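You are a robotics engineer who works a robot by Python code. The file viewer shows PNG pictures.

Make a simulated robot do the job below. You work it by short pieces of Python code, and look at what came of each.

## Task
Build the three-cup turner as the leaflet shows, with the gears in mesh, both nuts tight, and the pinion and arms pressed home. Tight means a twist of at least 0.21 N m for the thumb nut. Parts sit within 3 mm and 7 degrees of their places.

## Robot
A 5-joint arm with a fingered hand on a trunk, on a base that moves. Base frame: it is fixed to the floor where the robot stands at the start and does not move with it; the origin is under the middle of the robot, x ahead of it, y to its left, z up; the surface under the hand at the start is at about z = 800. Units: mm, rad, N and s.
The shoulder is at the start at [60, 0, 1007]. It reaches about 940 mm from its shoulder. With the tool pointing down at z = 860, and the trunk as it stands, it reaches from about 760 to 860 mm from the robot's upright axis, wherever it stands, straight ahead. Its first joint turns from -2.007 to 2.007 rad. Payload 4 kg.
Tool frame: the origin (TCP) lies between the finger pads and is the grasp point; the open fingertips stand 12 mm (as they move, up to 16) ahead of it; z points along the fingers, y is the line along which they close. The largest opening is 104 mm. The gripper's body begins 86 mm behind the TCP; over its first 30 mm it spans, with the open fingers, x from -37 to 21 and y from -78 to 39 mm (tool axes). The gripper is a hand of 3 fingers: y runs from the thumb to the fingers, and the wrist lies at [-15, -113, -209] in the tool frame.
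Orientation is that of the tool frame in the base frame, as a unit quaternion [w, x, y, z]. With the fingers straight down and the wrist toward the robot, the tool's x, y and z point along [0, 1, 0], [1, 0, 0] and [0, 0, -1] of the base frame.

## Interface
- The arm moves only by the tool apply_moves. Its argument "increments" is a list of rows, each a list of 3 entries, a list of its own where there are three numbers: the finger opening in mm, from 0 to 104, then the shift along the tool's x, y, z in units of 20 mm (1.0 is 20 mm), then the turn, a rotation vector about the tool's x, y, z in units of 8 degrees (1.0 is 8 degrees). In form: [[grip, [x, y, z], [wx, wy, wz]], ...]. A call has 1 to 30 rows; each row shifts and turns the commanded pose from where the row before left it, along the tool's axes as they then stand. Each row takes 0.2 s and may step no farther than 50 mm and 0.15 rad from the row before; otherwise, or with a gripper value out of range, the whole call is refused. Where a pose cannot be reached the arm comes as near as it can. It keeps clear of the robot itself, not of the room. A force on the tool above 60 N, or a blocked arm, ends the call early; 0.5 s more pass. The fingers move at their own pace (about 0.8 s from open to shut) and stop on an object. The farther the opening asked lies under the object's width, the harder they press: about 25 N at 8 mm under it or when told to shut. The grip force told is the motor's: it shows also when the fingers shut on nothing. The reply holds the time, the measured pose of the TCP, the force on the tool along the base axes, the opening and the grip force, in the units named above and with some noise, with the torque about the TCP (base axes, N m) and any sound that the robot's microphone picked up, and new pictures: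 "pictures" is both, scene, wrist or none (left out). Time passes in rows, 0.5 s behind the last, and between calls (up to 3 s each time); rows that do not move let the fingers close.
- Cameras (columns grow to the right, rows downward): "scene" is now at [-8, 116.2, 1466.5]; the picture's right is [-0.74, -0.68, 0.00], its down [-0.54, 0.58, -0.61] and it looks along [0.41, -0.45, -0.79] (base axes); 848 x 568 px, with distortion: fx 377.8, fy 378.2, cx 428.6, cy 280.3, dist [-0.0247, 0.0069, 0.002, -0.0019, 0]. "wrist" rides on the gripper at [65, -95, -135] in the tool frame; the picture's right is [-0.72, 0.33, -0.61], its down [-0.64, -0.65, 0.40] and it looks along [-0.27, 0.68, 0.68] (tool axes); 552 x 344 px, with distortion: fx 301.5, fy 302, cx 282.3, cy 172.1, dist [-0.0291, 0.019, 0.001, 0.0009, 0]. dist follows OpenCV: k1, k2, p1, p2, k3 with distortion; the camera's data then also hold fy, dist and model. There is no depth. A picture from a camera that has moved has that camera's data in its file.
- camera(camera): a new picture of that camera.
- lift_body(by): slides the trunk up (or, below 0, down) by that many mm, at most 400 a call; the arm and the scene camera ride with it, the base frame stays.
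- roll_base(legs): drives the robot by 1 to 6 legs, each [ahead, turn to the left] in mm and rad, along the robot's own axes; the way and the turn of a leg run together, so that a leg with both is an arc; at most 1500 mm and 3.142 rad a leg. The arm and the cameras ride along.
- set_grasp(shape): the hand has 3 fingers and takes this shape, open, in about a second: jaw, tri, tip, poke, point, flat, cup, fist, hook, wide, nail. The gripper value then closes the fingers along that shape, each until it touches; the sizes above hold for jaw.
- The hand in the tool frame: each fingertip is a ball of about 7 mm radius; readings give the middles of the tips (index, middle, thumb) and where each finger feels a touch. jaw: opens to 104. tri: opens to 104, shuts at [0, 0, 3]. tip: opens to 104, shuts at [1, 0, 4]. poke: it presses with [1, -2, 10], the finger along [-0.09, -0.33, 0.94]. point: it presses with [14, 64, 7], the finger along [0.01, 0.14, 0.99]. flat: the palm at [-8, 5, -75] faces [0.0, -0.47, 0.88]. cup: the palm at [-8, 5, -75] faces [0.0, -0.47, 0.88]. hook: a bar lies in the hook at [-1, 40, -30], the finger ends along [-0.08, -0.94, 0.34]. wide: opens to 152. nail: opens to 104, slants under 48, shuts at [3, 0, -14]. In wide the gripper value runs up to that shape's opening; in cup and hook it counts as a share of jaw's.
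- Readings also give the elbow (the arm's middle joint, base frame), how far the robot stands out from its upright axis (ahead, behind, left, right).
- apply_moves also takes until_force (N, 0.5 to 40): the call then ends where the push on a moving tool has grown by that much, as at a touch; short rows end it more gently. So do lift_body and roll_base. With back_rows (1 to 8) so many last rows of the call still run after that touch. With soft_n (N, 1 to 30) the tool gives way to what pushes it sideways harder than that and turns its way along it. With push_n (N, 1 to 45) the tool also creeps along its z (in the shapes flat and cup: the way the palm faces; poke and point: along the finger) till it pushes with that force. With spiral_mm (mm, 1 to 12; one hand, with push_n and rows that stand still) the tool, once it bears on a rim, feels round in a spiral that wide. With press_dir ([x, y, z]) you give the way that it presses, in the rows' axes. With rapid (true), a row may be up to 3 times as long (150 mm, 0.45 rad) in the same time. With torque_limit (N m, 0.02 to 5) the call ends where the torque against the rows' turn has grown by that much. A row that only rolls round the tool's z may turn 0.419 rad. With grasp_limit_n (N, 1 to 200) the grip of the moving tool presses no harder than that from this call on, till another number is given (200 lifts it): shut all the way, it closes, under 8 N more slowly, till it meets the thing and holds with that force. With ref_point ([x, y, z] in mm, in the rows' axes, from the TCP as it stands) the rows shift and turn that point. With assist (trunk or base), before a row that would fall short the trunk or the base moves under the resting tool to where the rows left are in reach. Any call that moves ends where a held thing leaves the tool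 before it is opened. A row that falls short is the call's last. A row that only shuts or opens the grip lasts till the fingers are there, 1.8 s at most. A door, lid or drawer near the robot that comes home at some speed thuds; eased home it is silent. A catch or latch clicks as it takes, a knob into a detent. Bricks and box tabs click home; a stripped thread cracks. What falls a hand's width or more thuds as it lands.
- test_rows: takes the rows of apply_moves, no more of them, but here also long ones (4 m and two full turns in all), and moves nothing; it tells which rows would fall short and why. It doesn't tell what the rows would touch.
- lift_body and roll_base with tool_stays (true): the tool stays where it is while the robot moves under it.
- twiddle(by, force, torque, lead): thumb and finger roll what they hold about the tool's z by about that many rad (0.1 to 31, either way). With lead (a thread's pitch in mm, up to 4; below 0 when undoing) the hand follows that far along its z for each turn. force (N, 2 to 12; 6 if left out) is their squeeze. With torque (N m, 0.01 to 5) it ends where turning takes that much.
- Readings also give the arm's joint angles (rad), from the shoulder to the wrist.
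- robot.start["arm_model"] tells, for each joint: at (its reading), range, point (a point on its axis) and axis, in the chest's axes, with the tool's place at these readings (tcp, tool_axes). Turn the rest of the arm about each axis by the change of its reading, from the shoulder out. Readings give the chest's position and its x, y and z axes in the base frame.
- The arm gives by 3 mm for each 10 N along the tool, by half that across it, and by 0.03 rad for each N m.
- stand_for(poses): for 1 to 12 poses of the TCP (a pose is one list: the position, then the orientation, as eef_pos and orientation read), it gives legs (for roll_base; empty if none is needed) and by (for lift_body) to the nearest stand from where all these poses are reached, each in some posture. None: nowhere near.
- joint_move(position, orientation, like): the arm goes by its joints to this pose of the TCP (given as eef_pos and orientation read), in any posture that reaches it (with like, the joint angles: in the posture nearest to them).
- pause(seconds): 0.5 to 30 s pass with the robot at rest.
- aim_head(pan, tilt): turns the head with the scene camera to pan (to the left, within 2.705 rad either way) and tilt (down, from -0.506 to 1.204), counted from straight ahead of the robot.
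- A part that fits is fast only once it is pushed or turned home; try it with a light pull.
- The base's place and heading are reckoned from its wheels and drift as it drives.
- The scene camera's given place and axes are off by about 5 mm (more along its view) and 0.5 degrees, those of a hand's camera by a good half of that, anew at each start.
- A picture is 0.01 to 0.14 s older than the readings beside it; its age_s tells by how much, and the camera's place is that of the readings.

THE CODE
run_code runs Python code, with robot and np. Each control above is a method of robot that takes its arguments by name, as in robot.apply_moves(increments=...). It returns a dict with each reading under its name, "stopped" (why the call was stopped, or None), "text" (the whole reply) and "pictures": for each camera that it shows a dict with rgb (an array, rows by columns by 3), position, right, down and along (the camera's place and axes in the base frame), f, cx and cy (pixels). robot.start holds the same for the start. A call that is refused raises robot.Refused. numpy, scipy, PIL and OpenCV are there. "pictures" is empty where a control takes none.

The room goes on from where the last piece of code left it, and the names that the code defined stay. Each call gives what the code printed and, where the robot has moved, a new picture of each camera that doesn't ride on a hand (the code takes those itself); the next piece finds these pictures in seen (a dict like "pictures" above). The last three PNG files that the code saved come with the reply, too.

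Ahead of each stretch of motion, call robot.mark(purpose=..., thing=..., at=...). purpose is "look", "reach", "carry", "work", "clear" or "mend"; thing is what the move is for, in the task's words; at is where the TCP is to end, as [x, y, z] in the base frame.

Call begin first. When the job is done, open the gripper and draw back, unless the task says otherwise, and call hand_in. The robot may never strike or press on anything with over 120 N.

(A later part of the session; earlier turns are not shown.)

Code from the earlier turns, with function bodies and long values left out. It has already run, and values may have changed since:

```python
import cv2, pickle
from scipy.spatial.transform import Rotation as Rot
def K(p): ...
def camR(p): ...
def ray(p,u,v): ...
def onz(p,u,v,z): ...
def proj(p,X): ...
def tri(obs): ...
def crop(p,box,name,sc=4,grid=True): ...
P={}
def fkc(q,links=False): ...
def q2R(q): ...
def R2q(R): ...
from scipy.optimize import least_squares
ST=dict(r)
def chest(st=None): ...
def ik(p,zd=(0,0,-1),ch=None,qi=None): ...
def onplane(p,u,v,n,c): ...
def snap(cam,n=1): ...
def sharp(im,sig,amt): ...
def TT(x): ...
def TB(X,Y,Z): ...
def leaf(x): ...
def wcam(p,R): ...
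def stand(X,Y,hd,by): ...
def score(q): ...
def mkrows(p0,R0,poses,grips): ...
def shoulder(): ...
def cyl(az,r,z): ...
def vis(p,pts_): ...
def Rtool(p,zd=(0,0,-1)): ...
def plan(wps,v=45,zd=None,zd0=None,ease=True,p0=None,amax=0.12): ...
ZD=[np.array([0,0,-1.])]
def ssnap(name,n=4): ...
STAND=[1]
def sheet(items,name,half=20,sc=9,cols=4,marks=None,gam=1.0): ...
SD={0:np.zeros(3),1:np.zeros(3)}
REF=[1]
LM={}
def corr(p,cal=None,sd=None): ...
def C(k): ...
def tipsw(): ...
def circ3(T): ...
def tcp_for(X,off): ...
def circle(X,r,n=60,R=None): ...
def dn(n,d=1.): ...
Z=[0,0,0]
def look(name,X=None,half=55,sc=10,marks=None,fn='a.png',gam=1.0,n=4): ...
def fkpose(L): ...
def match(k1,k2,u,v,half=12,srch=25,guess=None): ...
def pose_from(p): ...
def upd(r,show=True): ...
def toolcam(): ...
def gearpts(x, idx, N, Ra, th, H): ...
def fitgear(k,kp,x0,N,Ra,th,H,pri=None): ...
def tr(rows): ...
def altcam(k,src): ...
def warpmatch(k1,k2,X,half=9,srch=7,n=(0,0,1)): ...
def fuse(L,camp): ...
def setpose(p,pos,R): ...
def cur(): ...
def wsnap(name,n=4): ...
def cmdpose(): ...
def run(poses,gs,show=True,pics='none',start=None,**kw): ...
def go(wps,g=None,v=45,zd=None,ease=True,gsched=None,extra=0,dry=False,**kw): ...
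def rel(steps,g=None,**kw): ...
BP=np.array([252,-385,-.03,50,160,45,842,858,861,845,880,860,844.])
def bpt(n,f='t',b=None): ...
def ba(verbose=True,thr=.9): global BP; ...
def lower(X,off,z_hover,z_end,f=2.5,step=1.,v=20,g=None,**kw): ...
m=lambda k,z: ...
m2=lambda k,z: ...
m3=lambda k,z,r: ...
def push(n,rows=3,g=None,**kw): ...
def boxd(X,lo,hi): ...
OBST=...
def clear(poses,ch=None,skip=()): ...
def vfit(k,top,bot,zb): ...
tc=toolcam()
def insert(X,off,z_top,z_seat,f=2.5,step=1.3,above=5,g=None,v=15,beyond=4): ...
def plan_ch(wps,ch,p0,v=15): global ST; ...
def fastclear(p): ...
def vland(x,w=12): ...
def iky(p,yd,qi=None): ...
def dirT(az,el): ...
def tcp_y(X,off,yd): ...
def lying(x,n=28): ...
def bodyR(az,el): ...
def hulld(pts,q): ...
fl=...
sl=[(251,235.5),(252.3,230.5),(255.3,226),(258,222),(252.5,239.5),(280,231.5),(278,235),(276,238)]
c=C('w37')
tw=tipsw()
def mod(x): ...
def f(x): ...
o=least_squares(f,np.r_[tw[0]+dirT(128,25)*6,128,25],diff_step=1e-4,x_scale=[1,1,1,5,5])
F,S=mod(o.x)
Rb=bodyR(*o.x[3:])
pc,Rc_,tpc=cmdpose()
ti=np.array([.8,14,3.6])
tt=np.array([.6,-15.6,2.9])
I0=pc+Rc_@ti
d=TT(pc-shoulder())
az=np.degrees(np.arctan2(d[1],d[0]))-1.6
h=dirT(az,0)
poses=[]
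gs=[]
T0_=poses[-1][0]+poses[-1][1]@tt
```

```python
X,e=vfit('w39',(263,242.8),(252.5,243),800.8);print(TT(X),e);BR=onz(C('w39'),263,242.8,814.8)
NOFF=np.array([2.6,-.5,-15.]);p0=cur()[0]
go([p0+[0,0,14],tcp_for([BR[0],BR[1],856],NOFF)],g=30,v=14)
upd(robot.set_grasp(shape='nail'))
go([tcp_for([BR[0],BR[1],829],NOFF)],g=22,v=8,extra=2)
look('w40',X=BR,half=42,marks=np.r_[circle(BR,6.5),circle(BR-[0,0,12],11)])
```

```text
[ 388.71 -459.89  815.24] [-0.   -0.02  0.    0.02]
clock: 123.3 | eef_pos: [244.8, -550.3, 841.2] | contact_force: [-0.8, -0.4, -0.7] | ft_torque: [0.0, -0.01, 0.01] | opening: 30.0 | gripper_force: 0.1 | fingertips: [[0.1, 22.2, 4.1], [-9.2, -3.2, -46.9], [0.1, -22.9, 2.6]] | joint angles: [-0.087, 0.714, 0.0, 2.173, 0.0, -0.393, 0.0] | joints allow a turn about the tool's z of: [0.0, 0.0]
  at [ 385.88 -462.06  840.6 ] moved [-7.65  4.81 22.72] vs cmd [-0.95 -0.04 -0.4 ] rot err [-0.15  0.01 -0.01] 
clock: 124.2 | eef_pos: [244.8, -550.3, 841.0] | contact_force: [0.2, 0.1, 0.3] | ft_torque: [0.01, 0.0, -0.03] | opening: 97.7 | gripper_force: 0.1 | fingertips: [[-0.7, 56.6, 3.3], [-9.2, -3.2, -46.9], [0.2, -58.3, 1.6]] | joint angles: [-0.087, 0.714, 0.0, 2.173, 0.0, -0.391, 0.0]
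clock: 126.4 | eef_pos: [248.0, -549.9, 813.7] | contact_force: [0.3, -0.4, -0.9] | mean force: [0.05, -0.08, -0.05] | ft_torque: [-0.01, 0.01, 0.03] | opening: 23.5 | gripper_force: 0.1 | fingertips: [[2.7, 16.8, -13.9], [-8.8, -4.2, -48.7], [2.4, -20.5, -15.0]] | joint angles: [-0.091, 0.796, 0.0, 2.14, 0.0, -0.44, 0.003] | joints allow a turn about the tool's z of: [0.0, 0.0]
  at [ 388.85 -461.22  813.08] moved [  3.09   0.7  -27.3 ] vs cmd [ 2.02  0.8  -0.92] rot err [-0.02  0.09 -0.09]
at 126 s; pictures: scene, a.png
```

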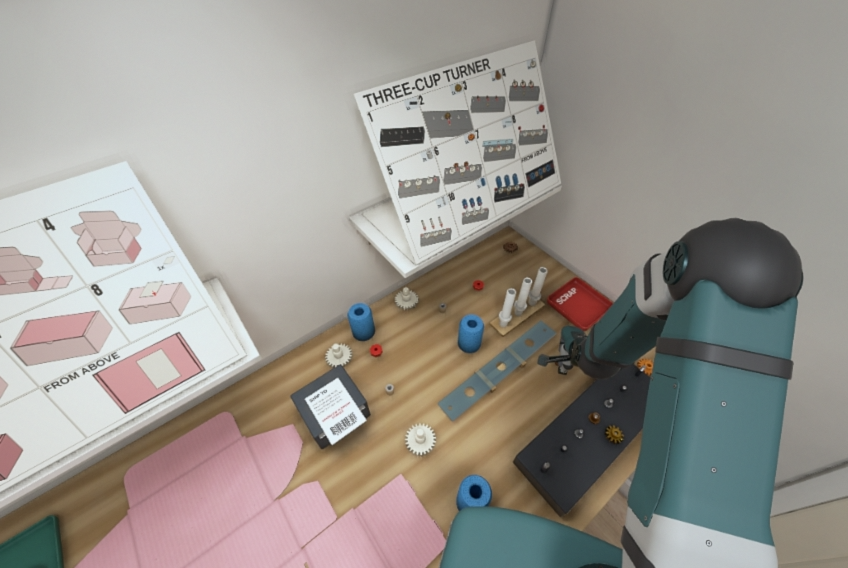

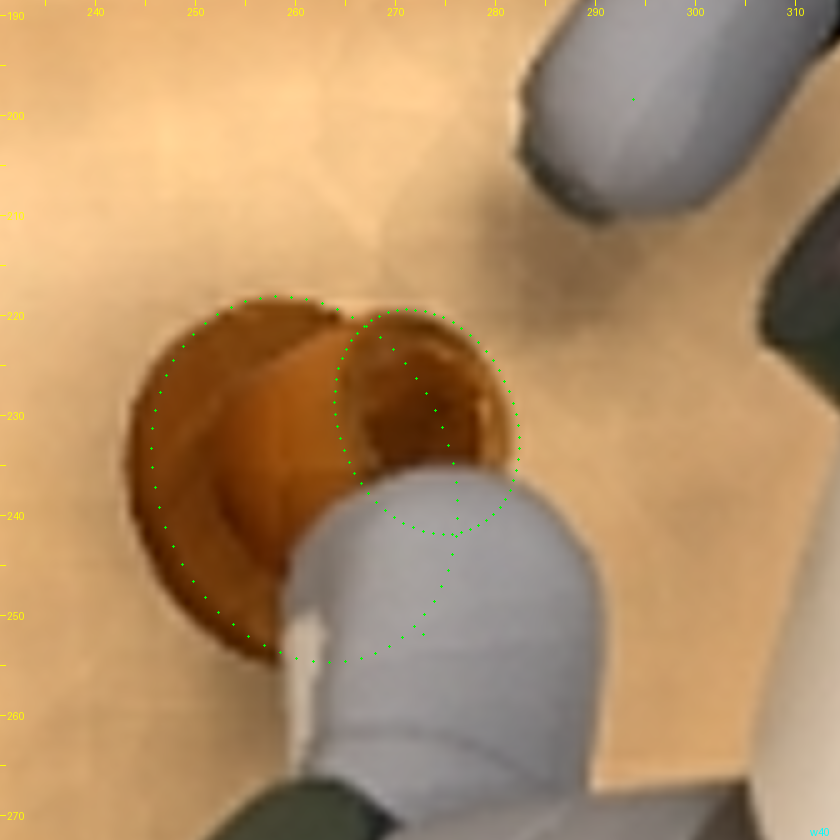

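```python
def toolxy(u,v,zw):
    p,R=cur();X=onz(C(LASTW()),u,v,zw);return R.T@(X-p),X
def LASTW(): return [k for k in P if k[0]=='w'][-1]
def center_on(X,off):
    """horizontal shift that brings tool point off over X"""
    p,R=cur();d=np.array(X)-(p+R@np.array(off,float));d[2]=0;return d
t,X=toolxy(273,231,814.8);d=center_on(X,[2.5,-1,-2]);print(t,TT(d));dz=cur()[0][2]-797.2
r=rel([d+[0,0,-3]]+[[0,0,-(dz-3)/4]]*4,until_force=2.5)
r=rel([Z,Z],g=0,grasp_limit_n=6);zg=cur()[0][2]
wsnap('w41')
robot.mark(purpose='carry',thing='bushing',at=[float(x) for x in bpt('aR')])
r=rel([[0,0,3],[0,0,8],[0,0,8],[0,0,8]],g=0)
look('w42',X=cur()[0]+[0,0,10],half=42)
```

```text
[ 0.66 -1.43 -1.72] [-1.75 -0.72  0.  ]
clock: 127.9 | eef_pos: [243.0, -550.7, 798.0] | contact_force: [1.1, 0.9, -0.4] | ft_torque: [-0.01, 0.01, -0.01] | opening: 21.9 | gripper_force: 0.3 | fingertips: [[2.8, 17.7, -12.9], [-8.5, -4.0, -47.1], [1.0, -19.0, -15.0]] | joint angles: [-0.084, 0.838, 0.0, 2.126, 0.0, -0.468, -0.003] | joints allow a turn about the tool's z of: [0.0, 0.0]
  at [ 384.83 -463.34  798.55] moved [ -4.02  -2.12 -14.53] vs cmd [-0.28 -0.62  0.48] rot err [-0.02 -0.1  -0.13] 
clock: 129.4 | eef_pos: [243.2, -550.6, 797.9] | contact_force: [-0.5, 0.7, 0.5] | ft_torque: [-0.01, 0.02, -0.01] | opening: 8.4 | gripper_force: 3.4 | fingertips: [[3.0, 11.0, -13.1], [-9.0, -3.3, -53.1], [1.8, -13.8, -15.5]] | touch: [[4.1, 6.5, -13.0], -, [5.5, -8.1, -15.2]] | joint angles: [-0.084, 0.84, 0.0, 2.124, 0.0, -0.468, -0.002] | joints allow a turn about the tool's z of: [0.0, 0.0]
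  at [ 385.07 -463.43  798.21] moved [ 0.24 -0.09 -0.33] vs cmd [-0.25 -0.68 -0.02] rot err [-0.03 -0.08 -0.09] 
clock: 130.6 | eef_pos: [243.2, -552.0, 825.6] | contact_force: [0.1, 0.1, 0.5] | ft_torque: [-0.01, -0.01, 0.03] | opening: 7.6 | gripper_force: 3.1 | fingertips: [[3.0, 11.0, -13.1], [-9.0, -3.3, -53.1], [1.8, -13.8, -15.5]] | touch: [[4.0, 5.9, -13.1], -, [5.2, -7.8, -15.1]] | joint angles: [-0.082, 0.761, 0.0, 2.154, 0.0, -0.419, -0.003] | joints allow a turn about the tool's z of: [0.0, 0.0]
  at [ 384.86 -464.57  825.18] moved [-0.21 -1.14 26.96] vs cmd [-0.22 -1.88 -0.04] rot err [-0.04 -0.1  -0.07]
at 131 s; pictures: scene, a.png
```

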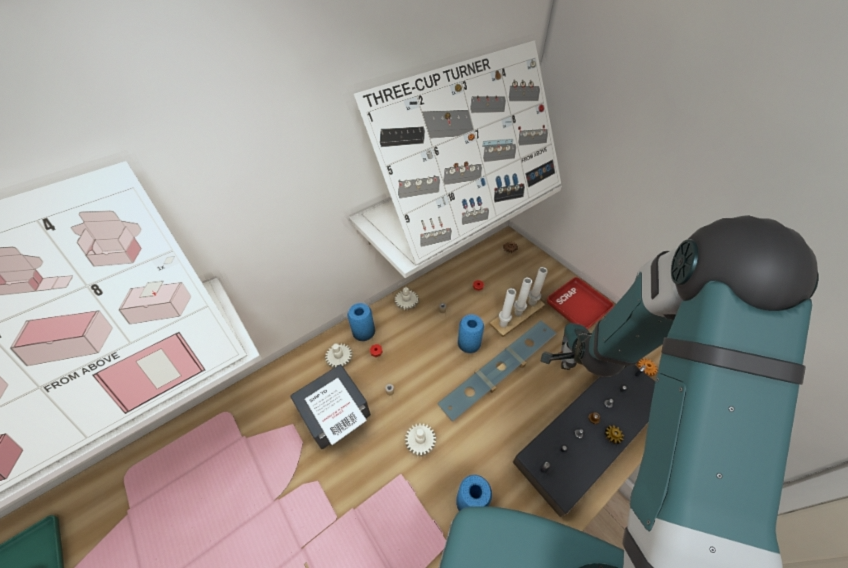

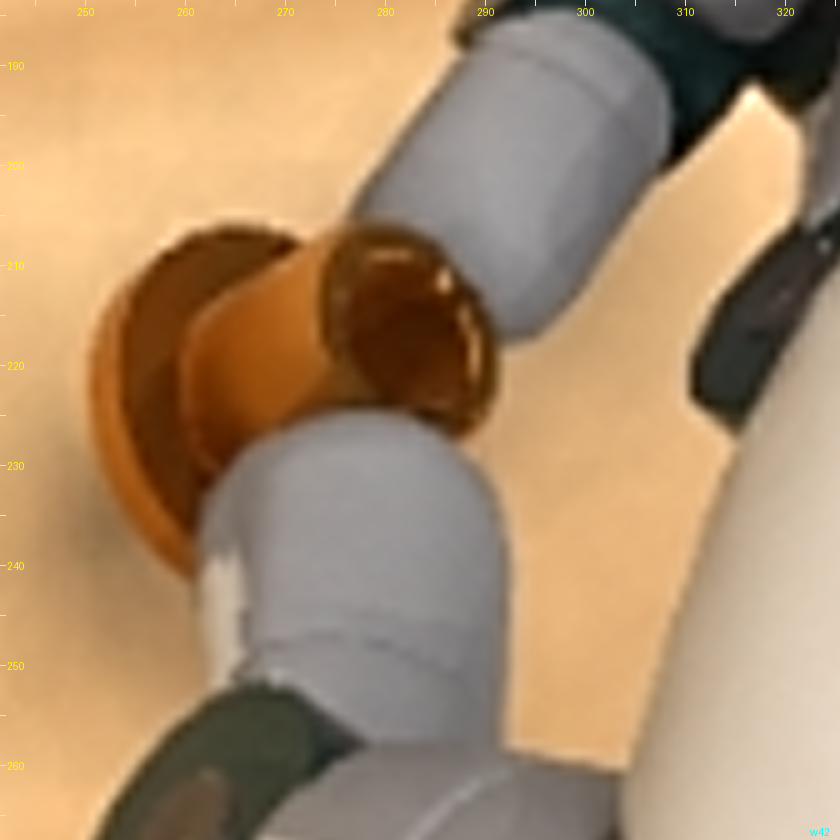

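```python
print(match('w41','w42',282.3,216.7,half=8,srch=5),match('w41','w42',262,218,half=8,srch=5))
for z in (-17.5,-16.6,-15.5):print(onz(tc,282.3,216.7,z))
sheet([('w41',275,222),('w42',275,222)],'a.png',half=32,sc=11)
```

```text
(np.float64(281.08843848109245), np.float64(217.06713248044252), np.float32(0.83688146)) (np.float64(261.9963105795905), np.float64(218.74335545301437), np.float32(0.883972))
[  6.61  -1.78 -17.5 ]
[  6.17  -1.06 -16.6 ]
[  5.64  -0.19 -15.5 ]
at 131 s; pictures: a.png
```

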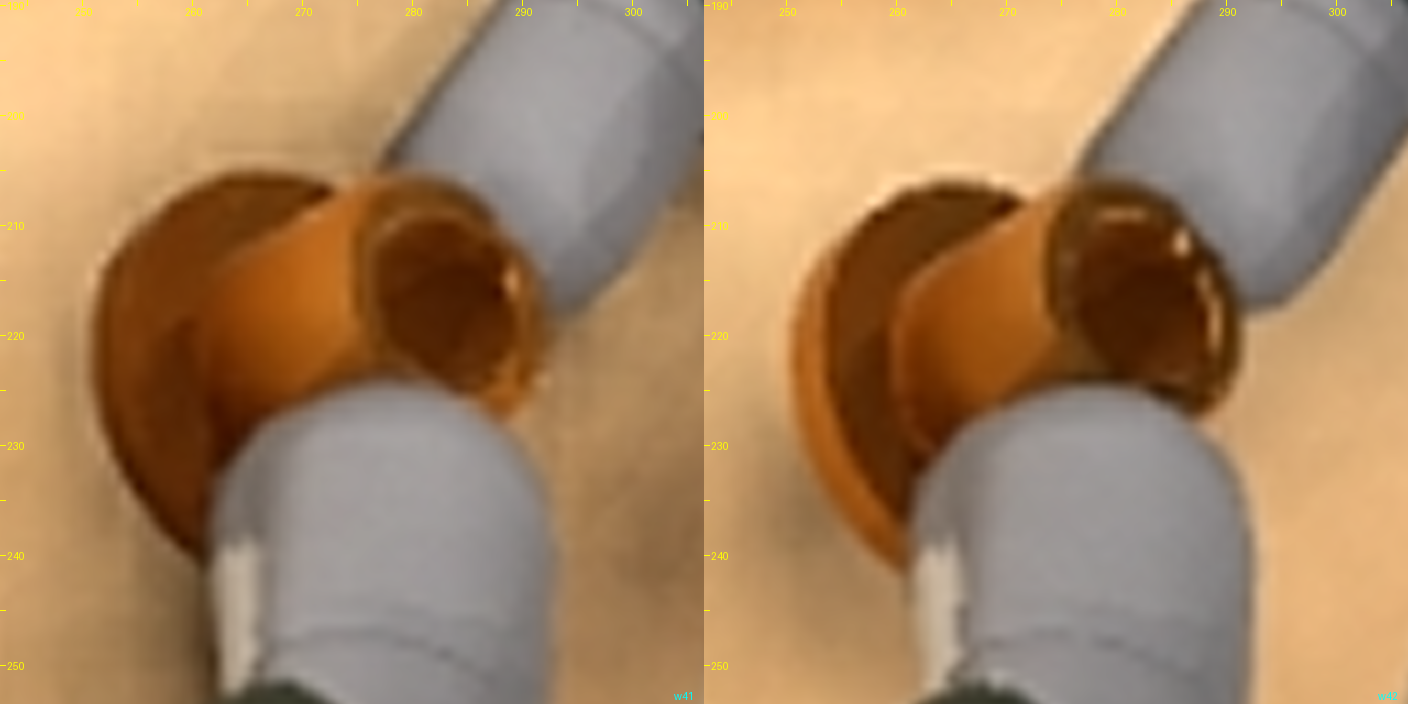

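```python
robot.mark(purpose='mend',thing='bushing',at=[float(x) for x in BR])
r=rel([[0,0,-10],[0,0,-10],[0,0,-4],[0,0,-2],[0,0,-.6]],g=0,show=False)
R=cur()[1]
r=rel([Z,R@np.array([2.6,0,0])+[0,0,-1.],Z],g=21)
look('w43',X=cur()[0]+[0,0,10],half=42)
```

```text
clock: 133.2 | eef_pos: [247.2, -550.2, 795.9] | contact_force: [0.1, 0.6, 0.2] | ft_torque: [0.02, 0.01, -0.02] | opening: 21.4 | gripper_force: 0.0 | fingertips: [[1.6, 18.1, -12.9], [-9.6, -3.3, -48.3], [3.2, -19.2, -14.6]] | joint angles: [-0.091, 0.845, 0.0, 2.121, 0.0, -0.469, 0.002] | joints allow a turn about the tool's z of: [0.0, 0.0]
  at [ 387.78 -461.31  796.18] moved [ 1.72  1.79 -1.93] vs cmd [ 0.63  0.06 -1.1 ] rot err [-0.    0.1  -0.03]
at 133 s; pictures: scene, a.png
```

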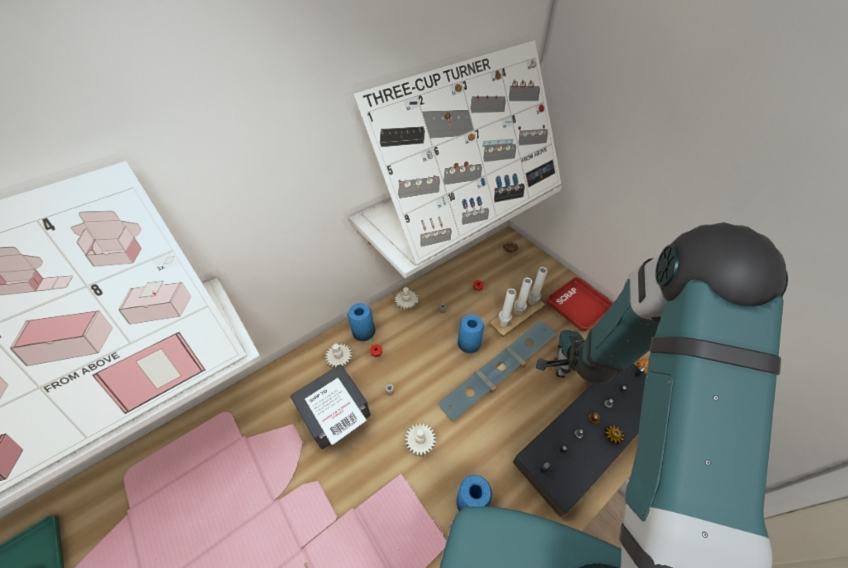

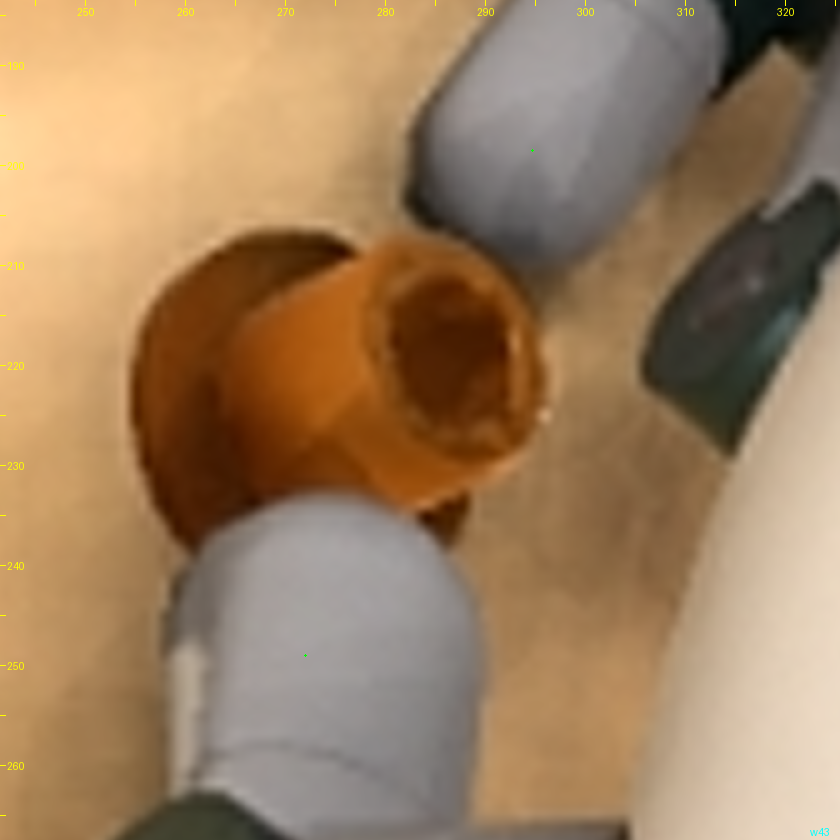

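```python
print([onz(tc,286.8,218.3,z) for z in (-18.5,-17.5)])
r=rel([R@np.array([1.8,-.8,0]),Z,Z,Z],g=[21,21,0,0],grasp_limit_n=6);zg=cur()[0][2]
wsnap('w44')
robot.mark(purpose='carry',thing='bushing',at=[float(x) for x in bpt('aR')])
r=rel([[0,0,3],[0,0,8],[0,0,10],[0,0,10]],g=0)
wsnap('w45');sheet([('w44',278,222),('w45',278,222)],'a.png',half=32,sc=11)
```

```text
[array([  4.32,  -1.46, -18.5 ]), array([  3.81,  -0.65, -17.5 ])]
clock: 135.0 | eef_pos: [248.2, -548.8, 796.4] | contact_force: [-0.8, -0.3, 0.7] | mean force: [0.1, -0.05, 0.46] | ft_torque: [-0.01, -0.02, -0.04] | opening: 9.9 | gripper_force: 6.1 | fingertips: [[2.6, 11.0, -14.3], [-8.9, -2.7, -53.7], [2.9, -14.1, -16.0]] | touch: [[3.6, 6.4, -13.3], -, [2.5, -7.8, -15.1]] | joint angles: [-0.093, 0.845, 0.0, 2.122, 0.0, -0.473, 0.005] | joints allow a turn about the tool's z of: [0.0, 0.0]
  at [ 388.98 -460.7   796.65] moved [1.2  0.61 0.47] vs cmd [ 0.78 -1.04 -0.71] rot err [-0.12  0.21  0.18] 
clock: 136.2 | eef_pos: [247.9, -549.2, 828.1] | contact_force: [0.4, 0.4, 0.9] | ft_torque: [0.0, -0.01, 0.02] | opening: 8.6 | gripper_force: 6.4 | fingertips: [[2.6, 11.0, -14.3], [-9.3, -2.8, -59.5], [3.0, -12.7, -15.9]] | touch: [[2.6, 5.9, -12.7], -, [3.1, -7.4, -14.5]] | joint angles: [-0.094, 0.75, 0.0, 2.161, 0.0, -0.417, 0.007] | joints allow a turn about the tool's z of: [0.0, 0.0]
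  at [ 388.35 -459.77  828.4 ] moved [-0.63  0.93 31.75] vs cmd [ 0.18 -0.15 -0.32] rot err [-0.08  0.23  0.2 ]
at 136 s; pictures: scene, a.png
```

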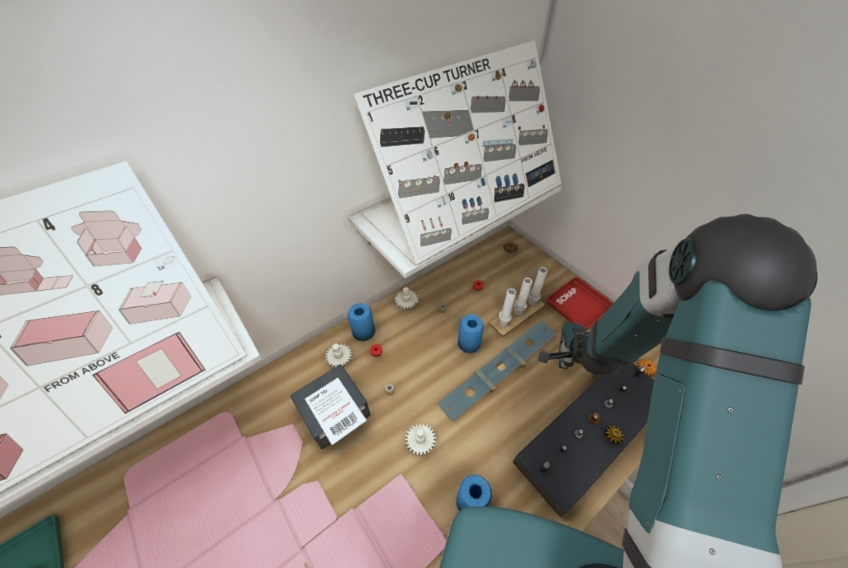

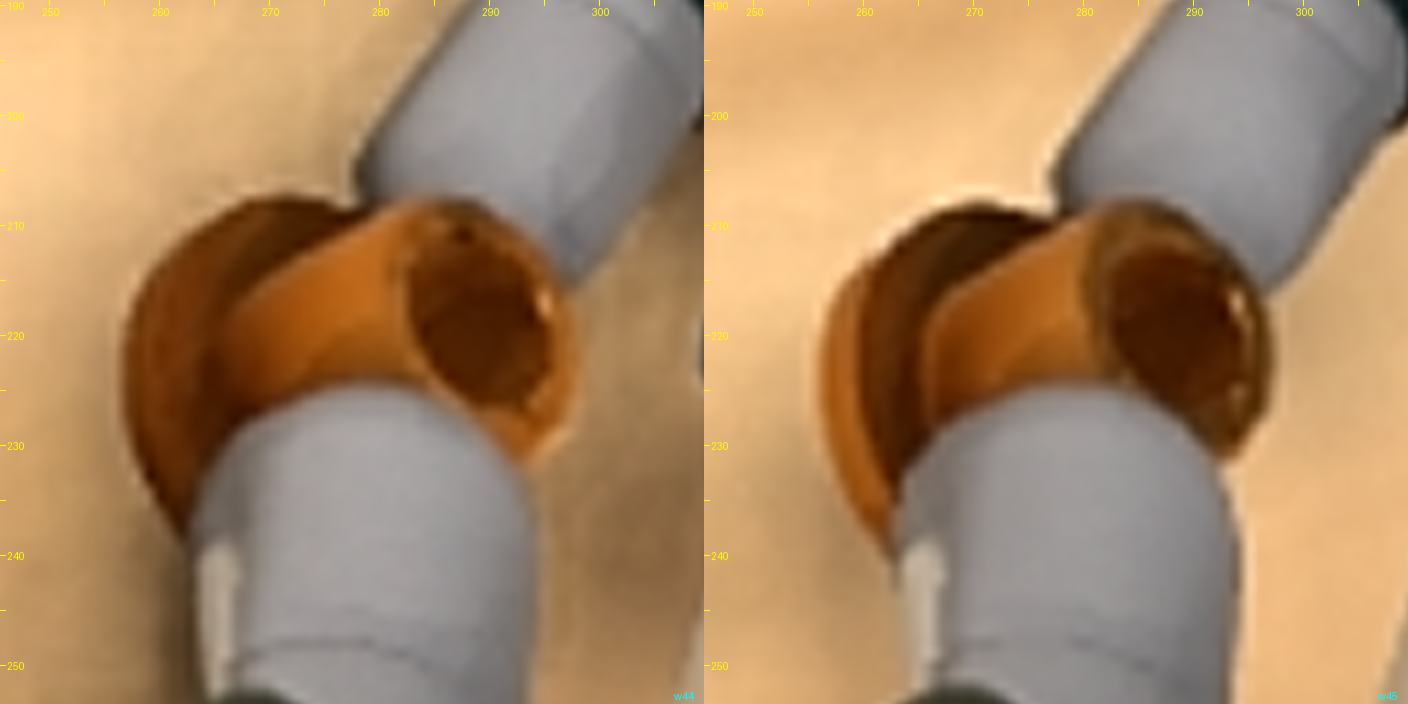

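```python
print([onz(tc,288.5,219.5,z) for z in (-18.5,-17.5)])
OFF=np.array([2.8,-.9,-2.8]);T=bpt('aR');t_=tcp_for(T+[0,0,24],OFF)
go([TB(372,-463,862),TB(310,-475,886),t_],g=0,v=35,extra=1)
look('w46',X=T+[0,0,20],half=45,marks=np.r_[circle(T,4)])
```

```text
[array([  3.12,  -1.34, -18.5 ]), array([  2.59,  -0.53, -17.5 ])]
clock: 138.0 | eef_pos: [105.2, -534.3, 879.8] | contact_force: [-0.1, -0.8, -0.3] | ft_torque: [-0.02, -0.01, 0.02] | opening: 8.5 | gripper_force: 5.9 | fingertips: [[2.6, 11.0, -14.3], [-9.3, -2.8, -59.5], [3.0, -12.7, -15.9]] | touch: [[3.8, 6.4, -12.4], -, [2.5, -7.1, -13.7]] | joint angles: [0.202, 0.536, 0.0, 2.36, 0.0, -0.401, 0.003] | joints allow a turn about the tool's z of: [0.0, 0.0]
  at [ 247.13 -485.12  879.91] moved [-141.23  -25.35   51.5 ] vs cmd [0.13 0.96 0.23] rot err [-0.06  0.14  0.04]
at 138 s; pictures: scene, a.png
```

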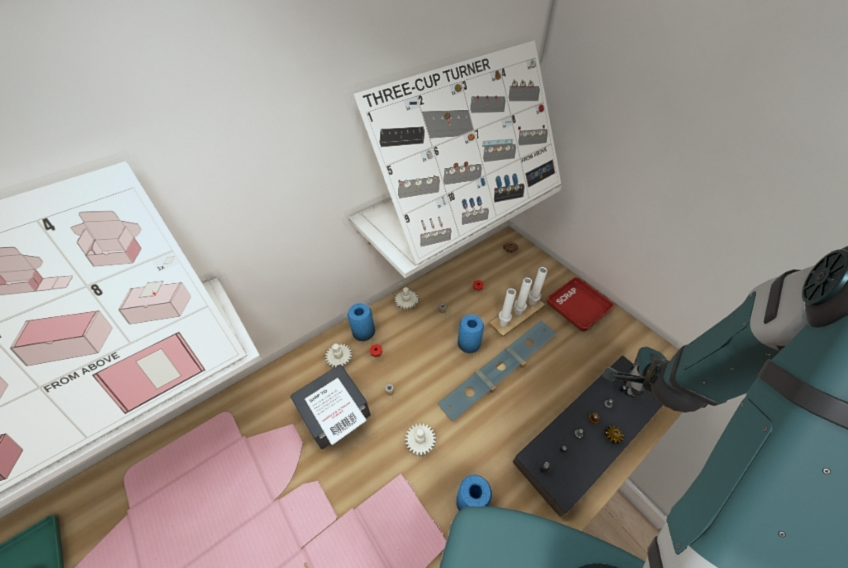

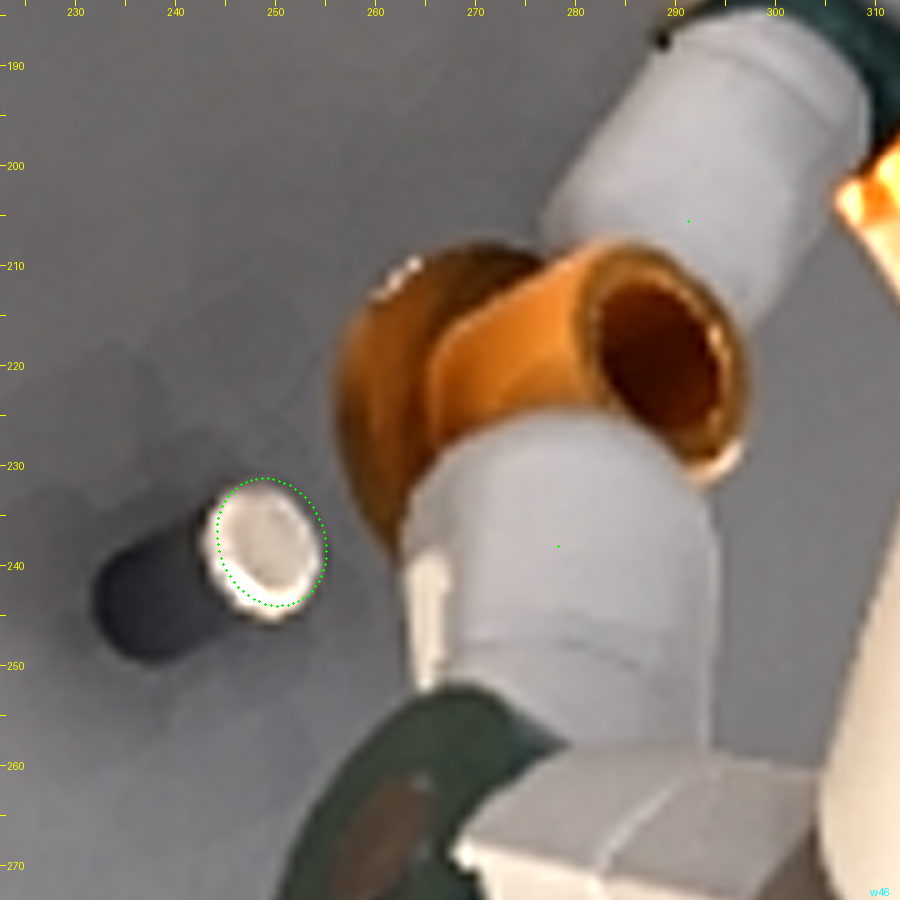

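```python
def seat(X,off,z_top,z_seat,n=5,sp=3,g=None,tol=2.5,**kw):
    r=insert(X,off,z_top,z_seat,step=1.6,v=5,g=g,**kw);p,R=cur();zb=(p+R@off)[2]
    if zb>z_seat+tol:
        r=push(n,spiral_mm=sp,g=g);p,R=cur();print('  part bottom at',TT(p+R@off))
    return r
r=seat(T+TB(0,.3,0),OFF,858.5,844.5)
look('w47',X=T,half=45,marks=np.r_[circle(bpt('aR',847),11),circle(bpt('aR',859.3),6.7)])
```

```text
clock: 140.8 | eef_pos: [105.9, -535.5, 855.7] | contact_force: [-0.3, 0.0, 0.8] | ft_torque: [0.0, -0.04, 0.02] | opening: 8.5 | gripper_force: 6.1 | fingertips: [[3.2, 9.7, -14.1], [-9.3, -2.8, -59.5], [3.0, -12.7, -15.9]] | touch: [[2.8, 5.3, -12.5], -, [2.3, -7.5, -13.5]] | joint angles: [0.199, 0.614, 0.0, 2.342, 0.0, -0.463, 0.005] | joints allow a turn about the tool's z of: [0.0, 0.0] | stopped in row 11: the force on the tool changed by as much as was asked; the commanded pose now lies on the row's line, as far along as the tool got
  at [ 248.05 -485.19  856.  ] moved [  0.92  -0.07 -23.91] vs cmd [ 1.05  0.59 18.3 ] rot err [-0.14  0.17 -0.  ] STOP
  part bottom at [ 250.39 -483.43  858.8 ]
clock: 145.6 | eef_pos: [106.2, -533.6, 842.2] | contact_force: [0.0, 0.4, 2.4] | mean force: [-0.3, 1.16, 1.9] | ft_torque: [0.0, -0.01, 0.01] | opening: 9.2 | gripper_force: 6.2 | fingertips: [[3.2, 9.7, -14.1], [-9.3, -2.8, -59.5], [1.5, -14.2, -14.0]] | touch: [[2.1, 5.7, -10.7], -, [2.3, -8.1, -13.7]] | joint angles: [0.201, 0.66, 0.0, 2.33, 0.0, -0.497, 0.003] | joints allow a turn about the tool's z of: [0.0, 0.0] | the tool went since the first touch: [0.2, 0.2, -13.0] | stopped in row 3: it sank and bears again, or is held from two sides; the commanded pose is now the measured one
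  at [ 247.58 -484.54  842.64] moved [ -0.47   0.65 -13.35]
  part bottom at [ 249.93 -482.78  845.45]
at 146 s; pictures: scene, a.png
```

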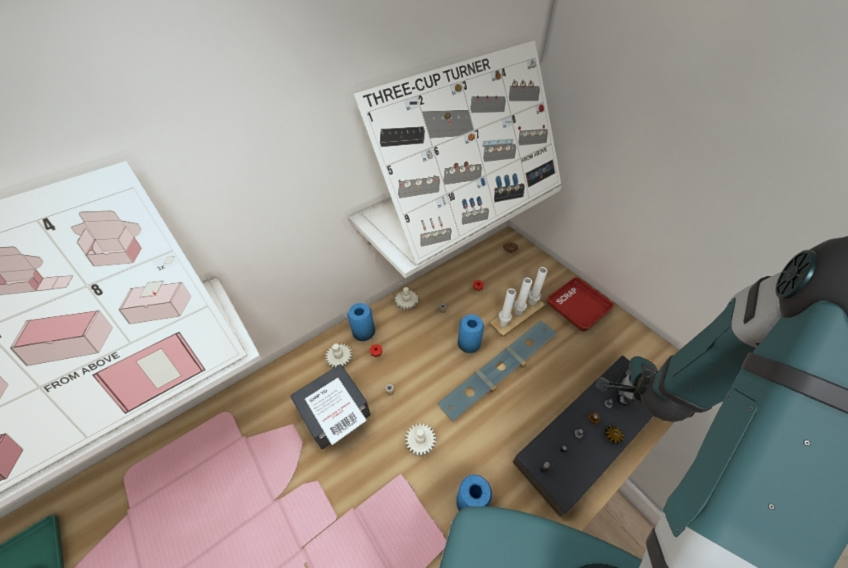

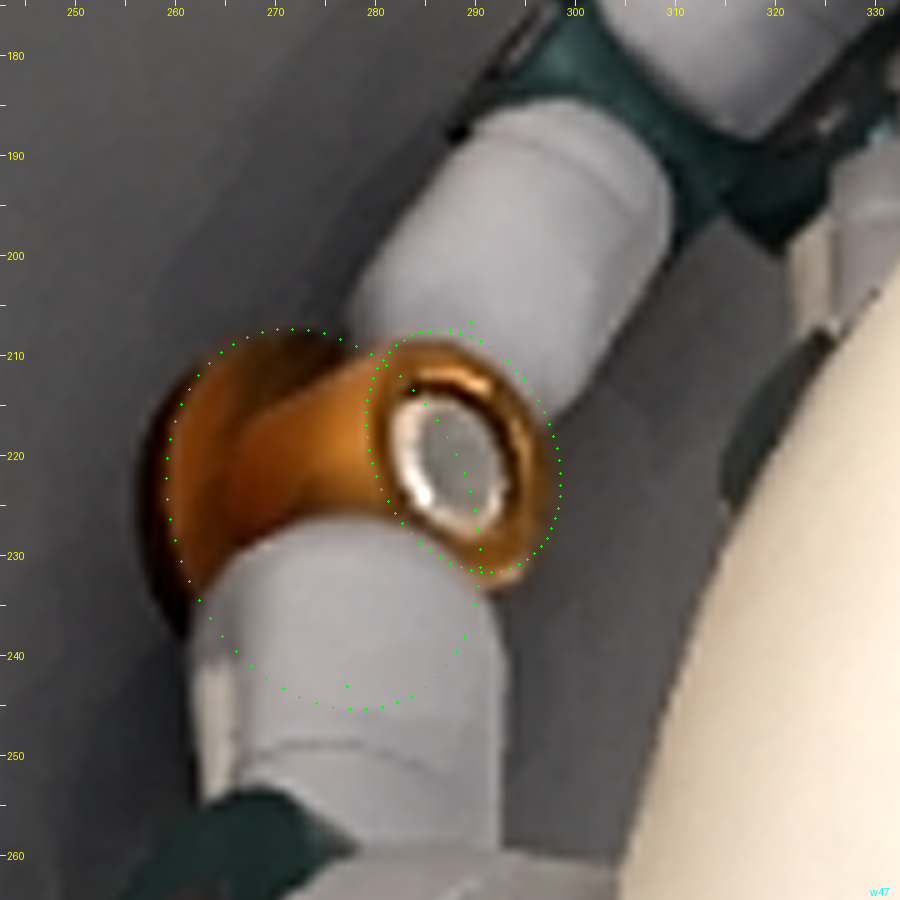

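```python
robot.mark(purpose='clear',thing='bushing',at=[float(x) for x in cur()[0]+[0,0,60]])
r=rel([Z,[0,0,8],[0,0,22],[0,0,22],[0,0,8]],g=24)
look('w48',X=T,half=40,marks=np.r_[circle(bpt('aR',847),11),circle(bpt('aR',859.3),6.7)]);ssnap('s10',6)
robot.mark(purpose='reach',thing='bushing',at=[float(x) for x in TB(220,-120,830)])
r=upd(robot.roll_base(legs=[[-130,0]]));print(r['robot x, y, heading'],TT(shoulder()))
STAND[0]=2;SD[2]=np.zeros(3);ssnap('s11',6);wsnap('w49');crop(P['s11'],(360,330,660,568),'b.png',4.5)
```

```text
clock: 147.0 | eef_pos: [104.6, -534.9, 899.1] | contact_force: [0.5, -0.5, 0.0] | ft_torque: [0.01, -0.01, -0.04] | opening: 24.8 | gripper_force: 0.0 | fingertips: [[2.6, 20.6, -14.0], [-8.5, -3.7, -48.0], [2.6, -21.4, -13.8]] | joint angles: [0.202, 0.471, 0.0, 2.368, 0.0, -0.346, 0.003] | joints allow a turn about the tool's z of: [0.0, 0.0]
  at [ 247.03 -485.98  900.36] moved [-0.54 -1.44 57.72] vs cmd [ 0.01 -0.05 -1.51] rot err [-0.14  0.07  0.07] 
clock: 148.7 | eef_pos: [70.1, -411.5, 901.4] | contact_force: [0.3, -0.1, -0.6] | ft_torque: [0.0, 0.0, 0.01] | opening: 24.8 | gripper_force: 0.0 | fingertips: [[2.6, 20.6, -14.0], [-8.9, -4.1, -47.4], [2.6, -21.4, -13.8]] | joint angles: [0.202, 0.471, 0.0, 2.368, 0.0, -0.346, 0.003]
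[18.1, 89.0, -1.319] [  21.66   36.43 1149.5 ]
at 149 s; pictures: scene, a.png, b.png
```

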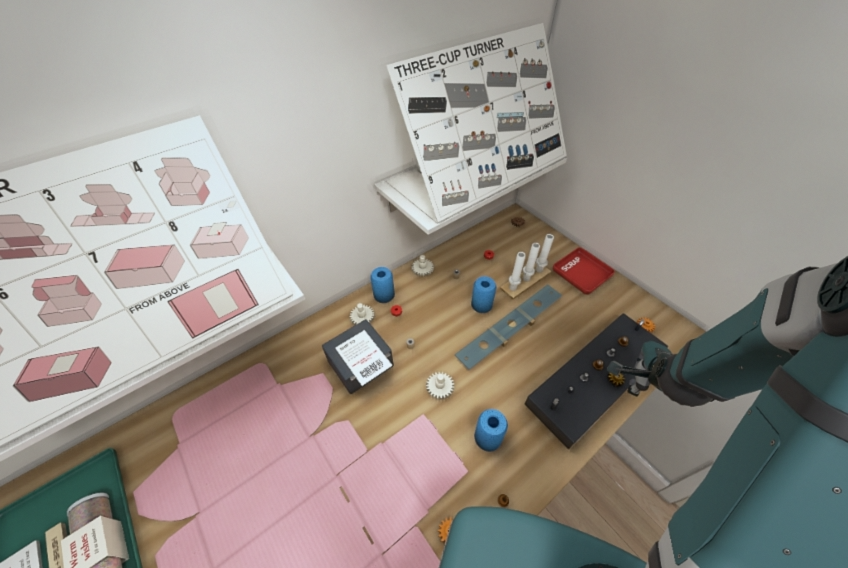

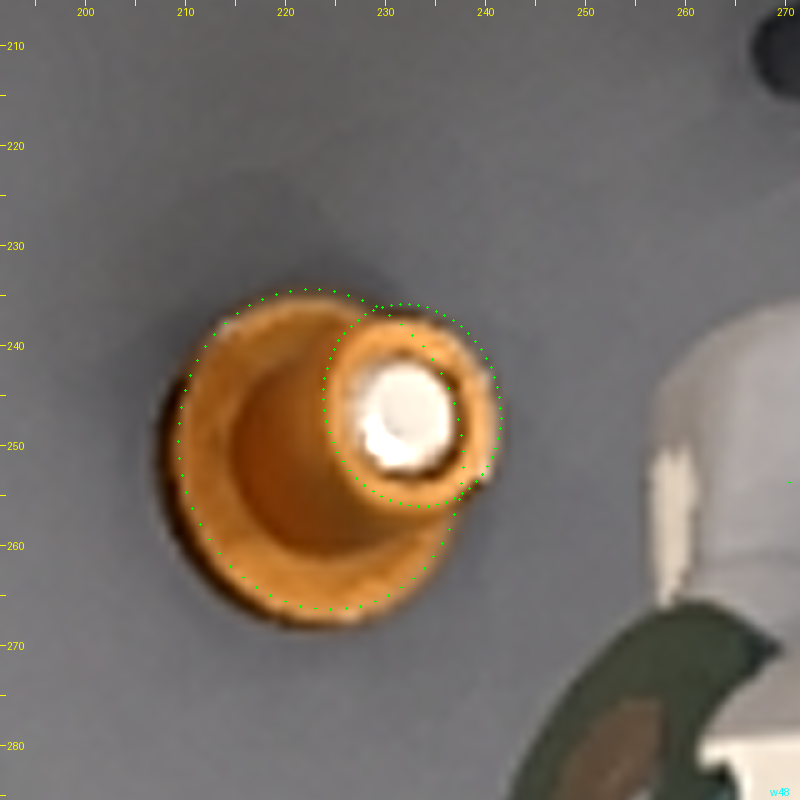

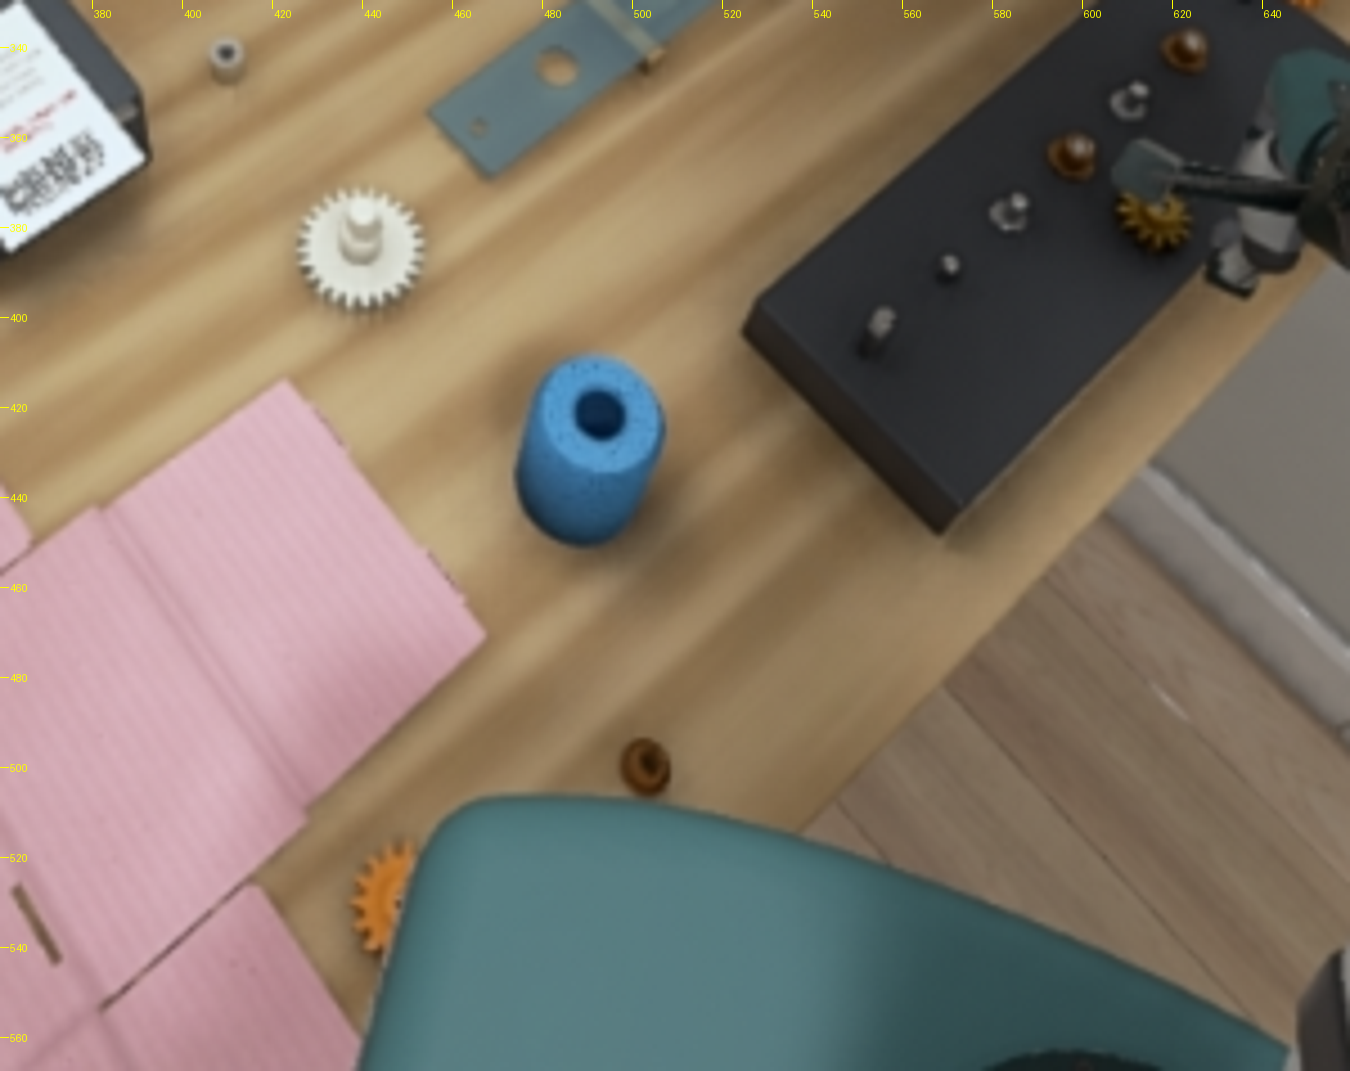

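```python
def autostand(kref,knew,pts,st,half=8,srch=10,minsc=.8):
    """fit the stand's offset from patches round known 3-D points"""
    for it in range(2):
        ob=[]
        for X in pts:
            uv=proj(C(knew),X)[0];uv0=proj(C(kref),X)[0];Hh,Ww=P[knew]['rgb'].shape[:2]
            if min(uv.min(),uv0.min())<20 or uv[0]>Ww-20 or uv[1]>Hh-20:continue
            u,v,sc=warpmatch(kref,knew,X,half=half,srch=srch if it==0 else 3)
            if sc>minsc: ob.append((X,u,v))
        Xs=np.array([o[0] for o in ob]);uv=np.array([o[1:] for o in ob])
        o=least_squares(lambda x:(proj(corr(P[knew],None,x),Xs)-uv).ravel()/.3,SD[st],loss='cauchy');SD[st]=o.x
    print('stand',st,o.x,'n',len(ob),'res',(o.fun*.3).round(1));return ob
LM['g3top']=onz(C('s2'),420,430,846);LM['g2top']=onz(C('s2'),334.7,343.5,846);LM['foam3']=onz(C('s2'),476,489.5,887)
def landmarks(): return [LM[n] for n in ('sp2','nutL','nutR','foam1','foam2','foam3','sp1','arm1','g1top','g2top','g3top','shelfFL')]+[bpt('aL'),bpt('iL'),bpt('aM'),bpt('sL'),bpt('iR'),onz(C('s10'),517.5,455,843),onz(C('s10'),564,512,843),onz(C('s10'),403,476,802),onz(C('s10'),293,423,802),onz(C('s10'),568,295,805)]
ob=autostand('s10','s11',landmarks(),2)
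c=C('s11');B3=onz(c,503.7,499.3,815);ID2=onz(c,448.5,530,817);print(TT(B3),TT(ID2))
def W2R(X,st=None):
    sd=SD[STAND[0] if st is None else st];return Rot.from_rotvec([0,0,-sd[2]/1000]).apply(np.array(X,float)-[sd[0],sd[1],0])
print(TT(W2R(B3)-shoulder()),TT(W2R(ID2)-shoulder()))
print('sheet',[TT(onz(c,*uv,801)) for uv in [(467.5,470),(428,508),(416,526),(423,413)]],'edge',TT(onz(c,540,512,800)))
```

```text
stand 2 [ 0.29 -0.88  1.51] n 22 res [-0.  -0.1  0.1 -0.1 -0.1  0.   0.   0.2 -0.2  0.2 -0.2  0.  -0.  -0.  -0.1  0.5  0.  -0.9  0.6 -0.8  0.9 -1.3  0.1 -0.2  0.2  0.4  0.1 -0.2 -0.3  0.2 -0.1
 -0.3  0.1 -0.   0.  -0.4  1.9 -1.9 -0.   0.1 -0.2  0.1  0.1  0.1]
[203.89 -32.47 815.  ] [233.    79.09 817.  ]
[ 181.67  -68.43 -334.5 ] [ 210.95   43.08 -332.5 ]
sheet [array([286.06, -18.46, 801.  ]), array([284.91,  83.72, 801.  ]), array([276.57, 118.78, 801.  ]), array([432.02, -22.54, 801.  ])] edge [146.39 -73.19 800.  ]
at 149 s; pictures: none, as the robot has not moved
```

```python
# make the present stand the reference frame
def rebase():
    global BP
    st=STAND[0];sd=SD[st].copy();Rz=Rot.from_rotvec([0,0,-sd[2]/1000]);f=lambda X:Rz.apply(np.array(X,float)-[sd[0],sd[1],0])
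    for n in LM: LM[n]=f(LM[n])
    c=TT(f(TB(BP[0],BP[1],0)));BP[0],BP[1]=c[:2];BP[2]-=sd[2]/1000
    for k in SD:
        t=f([SD[k][0],SD[k][1],0]);SD[k]=np.array([t[0],t[1],SD[k][2]-sd[2]])
    REF[0]=st;return f
LM['bush3']=B3;LM['idl2']=ID2;rebase();B3=LM['bush3'];ID2=LM['idl2'];print(SD)
st0=cmdpose()[:2];by0=ST['chest position'][2]-1007.6
def testpath(pts,by,zd=(0,0,-1)):
    ps=[]
    for X in pts:
        t_=np.array(X)-[0,0,by-by0];q,R1,e=ik(t_,zd);ps.append((t_,R1))
    o=robot.test_rows(increments=mkrows(*st0,ps,30));return round(e,1),q,o['text'].split('\n')[0][:200]
for nm,X in (('bush3',B3),('idl2',ID2)):
    d=(X-shoulder())*[1,1,0];d/=np.linalg.norm(d)
    for by in (350,400,460):
        X0=np.array([X[0],X[1],0]);print(nm,by,testpath([TB(380,-200,950),X0+d*200+[0,0,900],X0+d*60+[0,0,860],X0+[0,0,840],X0+[0,0,796]],by))
```

```text
{0: array([  0.09,   2.48, -29.11]), 1: array([-0.28,  0.88, -1.51]), 2: array([0., 0., 0.])}
bush3 350 (np.float64(0.0), array([-0.6 ,  1.75,  2.27, -1.52, -0.  ]), 'every row is in reach')
bush3 400 (np.float64(0.0), array([-0.6 ,  1.86,  2.1 , -1.47, -0.  ]), 'every row is in reach')
bush3 460 (np.float64(0.0), array([-0.6 ,  2.  ,  1.88, -1.39, -0.  ]), 'every row is in reach')
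idl2 350 (np.float64(0.0), array([-1.17,  1.7 ,  2.25, -1.45, -0.  ]), "would fall short: row 3, 4, 5 (row 3: the arm would meet the robot's body; short by 71.0 mm and 0.0 rad; the last pose is in reach with the trunk moved by 50.0 mm; with assist the robot looks for a pl")
idl2 400 (np.float64(0.0), array([-1.17,  1.82,  2.08, -1.41, -0.  ]), "would fall short: row 4 (row 4: the arm would meet the robot's body; short by 60.0 mm and 0.0 rad; another posture of the arm reaches the last pose; with assist the robot looks for a place from which ")
idl2 460 (np.float64(0.0), array([-1.17,  1.97,  1.87, -1.34, -0.  ]), 'every row is in reach')
at 149 s; pictures: scene
```

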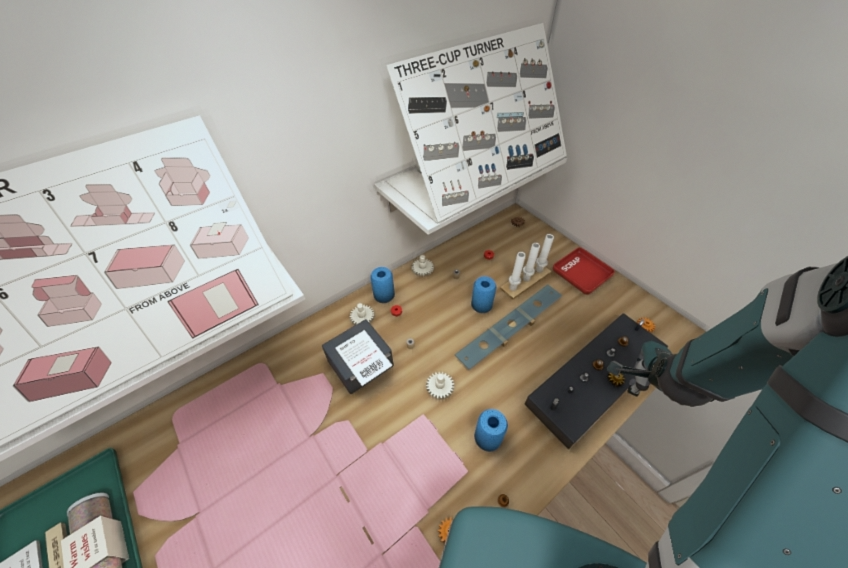

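```python
OBST['foam3']=([277,-123,800],[335,-65,888]);OBST['base']=([172,-565,800],[304,-203,866]);OBST['sL']=([250,-232,800],[263,-219,884]);OBST['sR']=([241,-549,800],[254,-536,884])
robot.mark(purpose='reach',thing='bushing',at=[float(x) for x in B3])
r=upd(robot.lift_body(by=220,tool_stays=True));print(r['chest position'],TT(cur()[0]))
wp=[TB(190,-230,898),TB(197,-110,865),tcp_for([B3[0],B3[1],845],NOFF)]
print(clear(plan(wp,v=15)));go(wp,dry=True)
```

```text
clock: 152.4 | eef_pos: [71.0, -411.1, 899.3] | contact_force: [0.5, 0.4, -0.2] | ft_torque: [0.0, 0.0, 0.02] | opening: 24.8 | gripper_force: 0.0 | fingertips: [[2.6, 20.6, -14.0], [-8.9, -4.1, -47.4], [2.6, -21.4, -13.8]] | joint angles: [0.201, 1.18, 0.0, 2.065, 0.0, -0.75, 0.003]
[17.0, 88.1, 1370.9] [ 180.38 -376.37  899.26]
{'base': (22, 0, [192.0, -194.0, 893.0]), 'sL': (36, 1, [193.0, -180.0, 890.0]), 'foam3': (15, 3, [202.0, -38.0, 832.0])}
11 [[179.0, -355.0, 900.0], [182.0, -313.0, 900.0], [187.0, -270.0, 899.0], [190.0, -228.0, 898.0], [193.0, -186.0, 891.0], [195.0, -145.0, 878.0], [197.0, -109.0, 865.0], [200.0, -80.0, 852.0], [202.0, -54.0, 840.0], [202.0, -40.0, 833.0], [203.0, -35.0, 830.0]]
every row is in reach
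fingertips at the last pose, as now bent (base frame): [[202.0, -100.0, 844.0], [177.0, -92.0, 877.0], [173.0, -73.0, 844.0]]
at 152 s; pictures: scene
```

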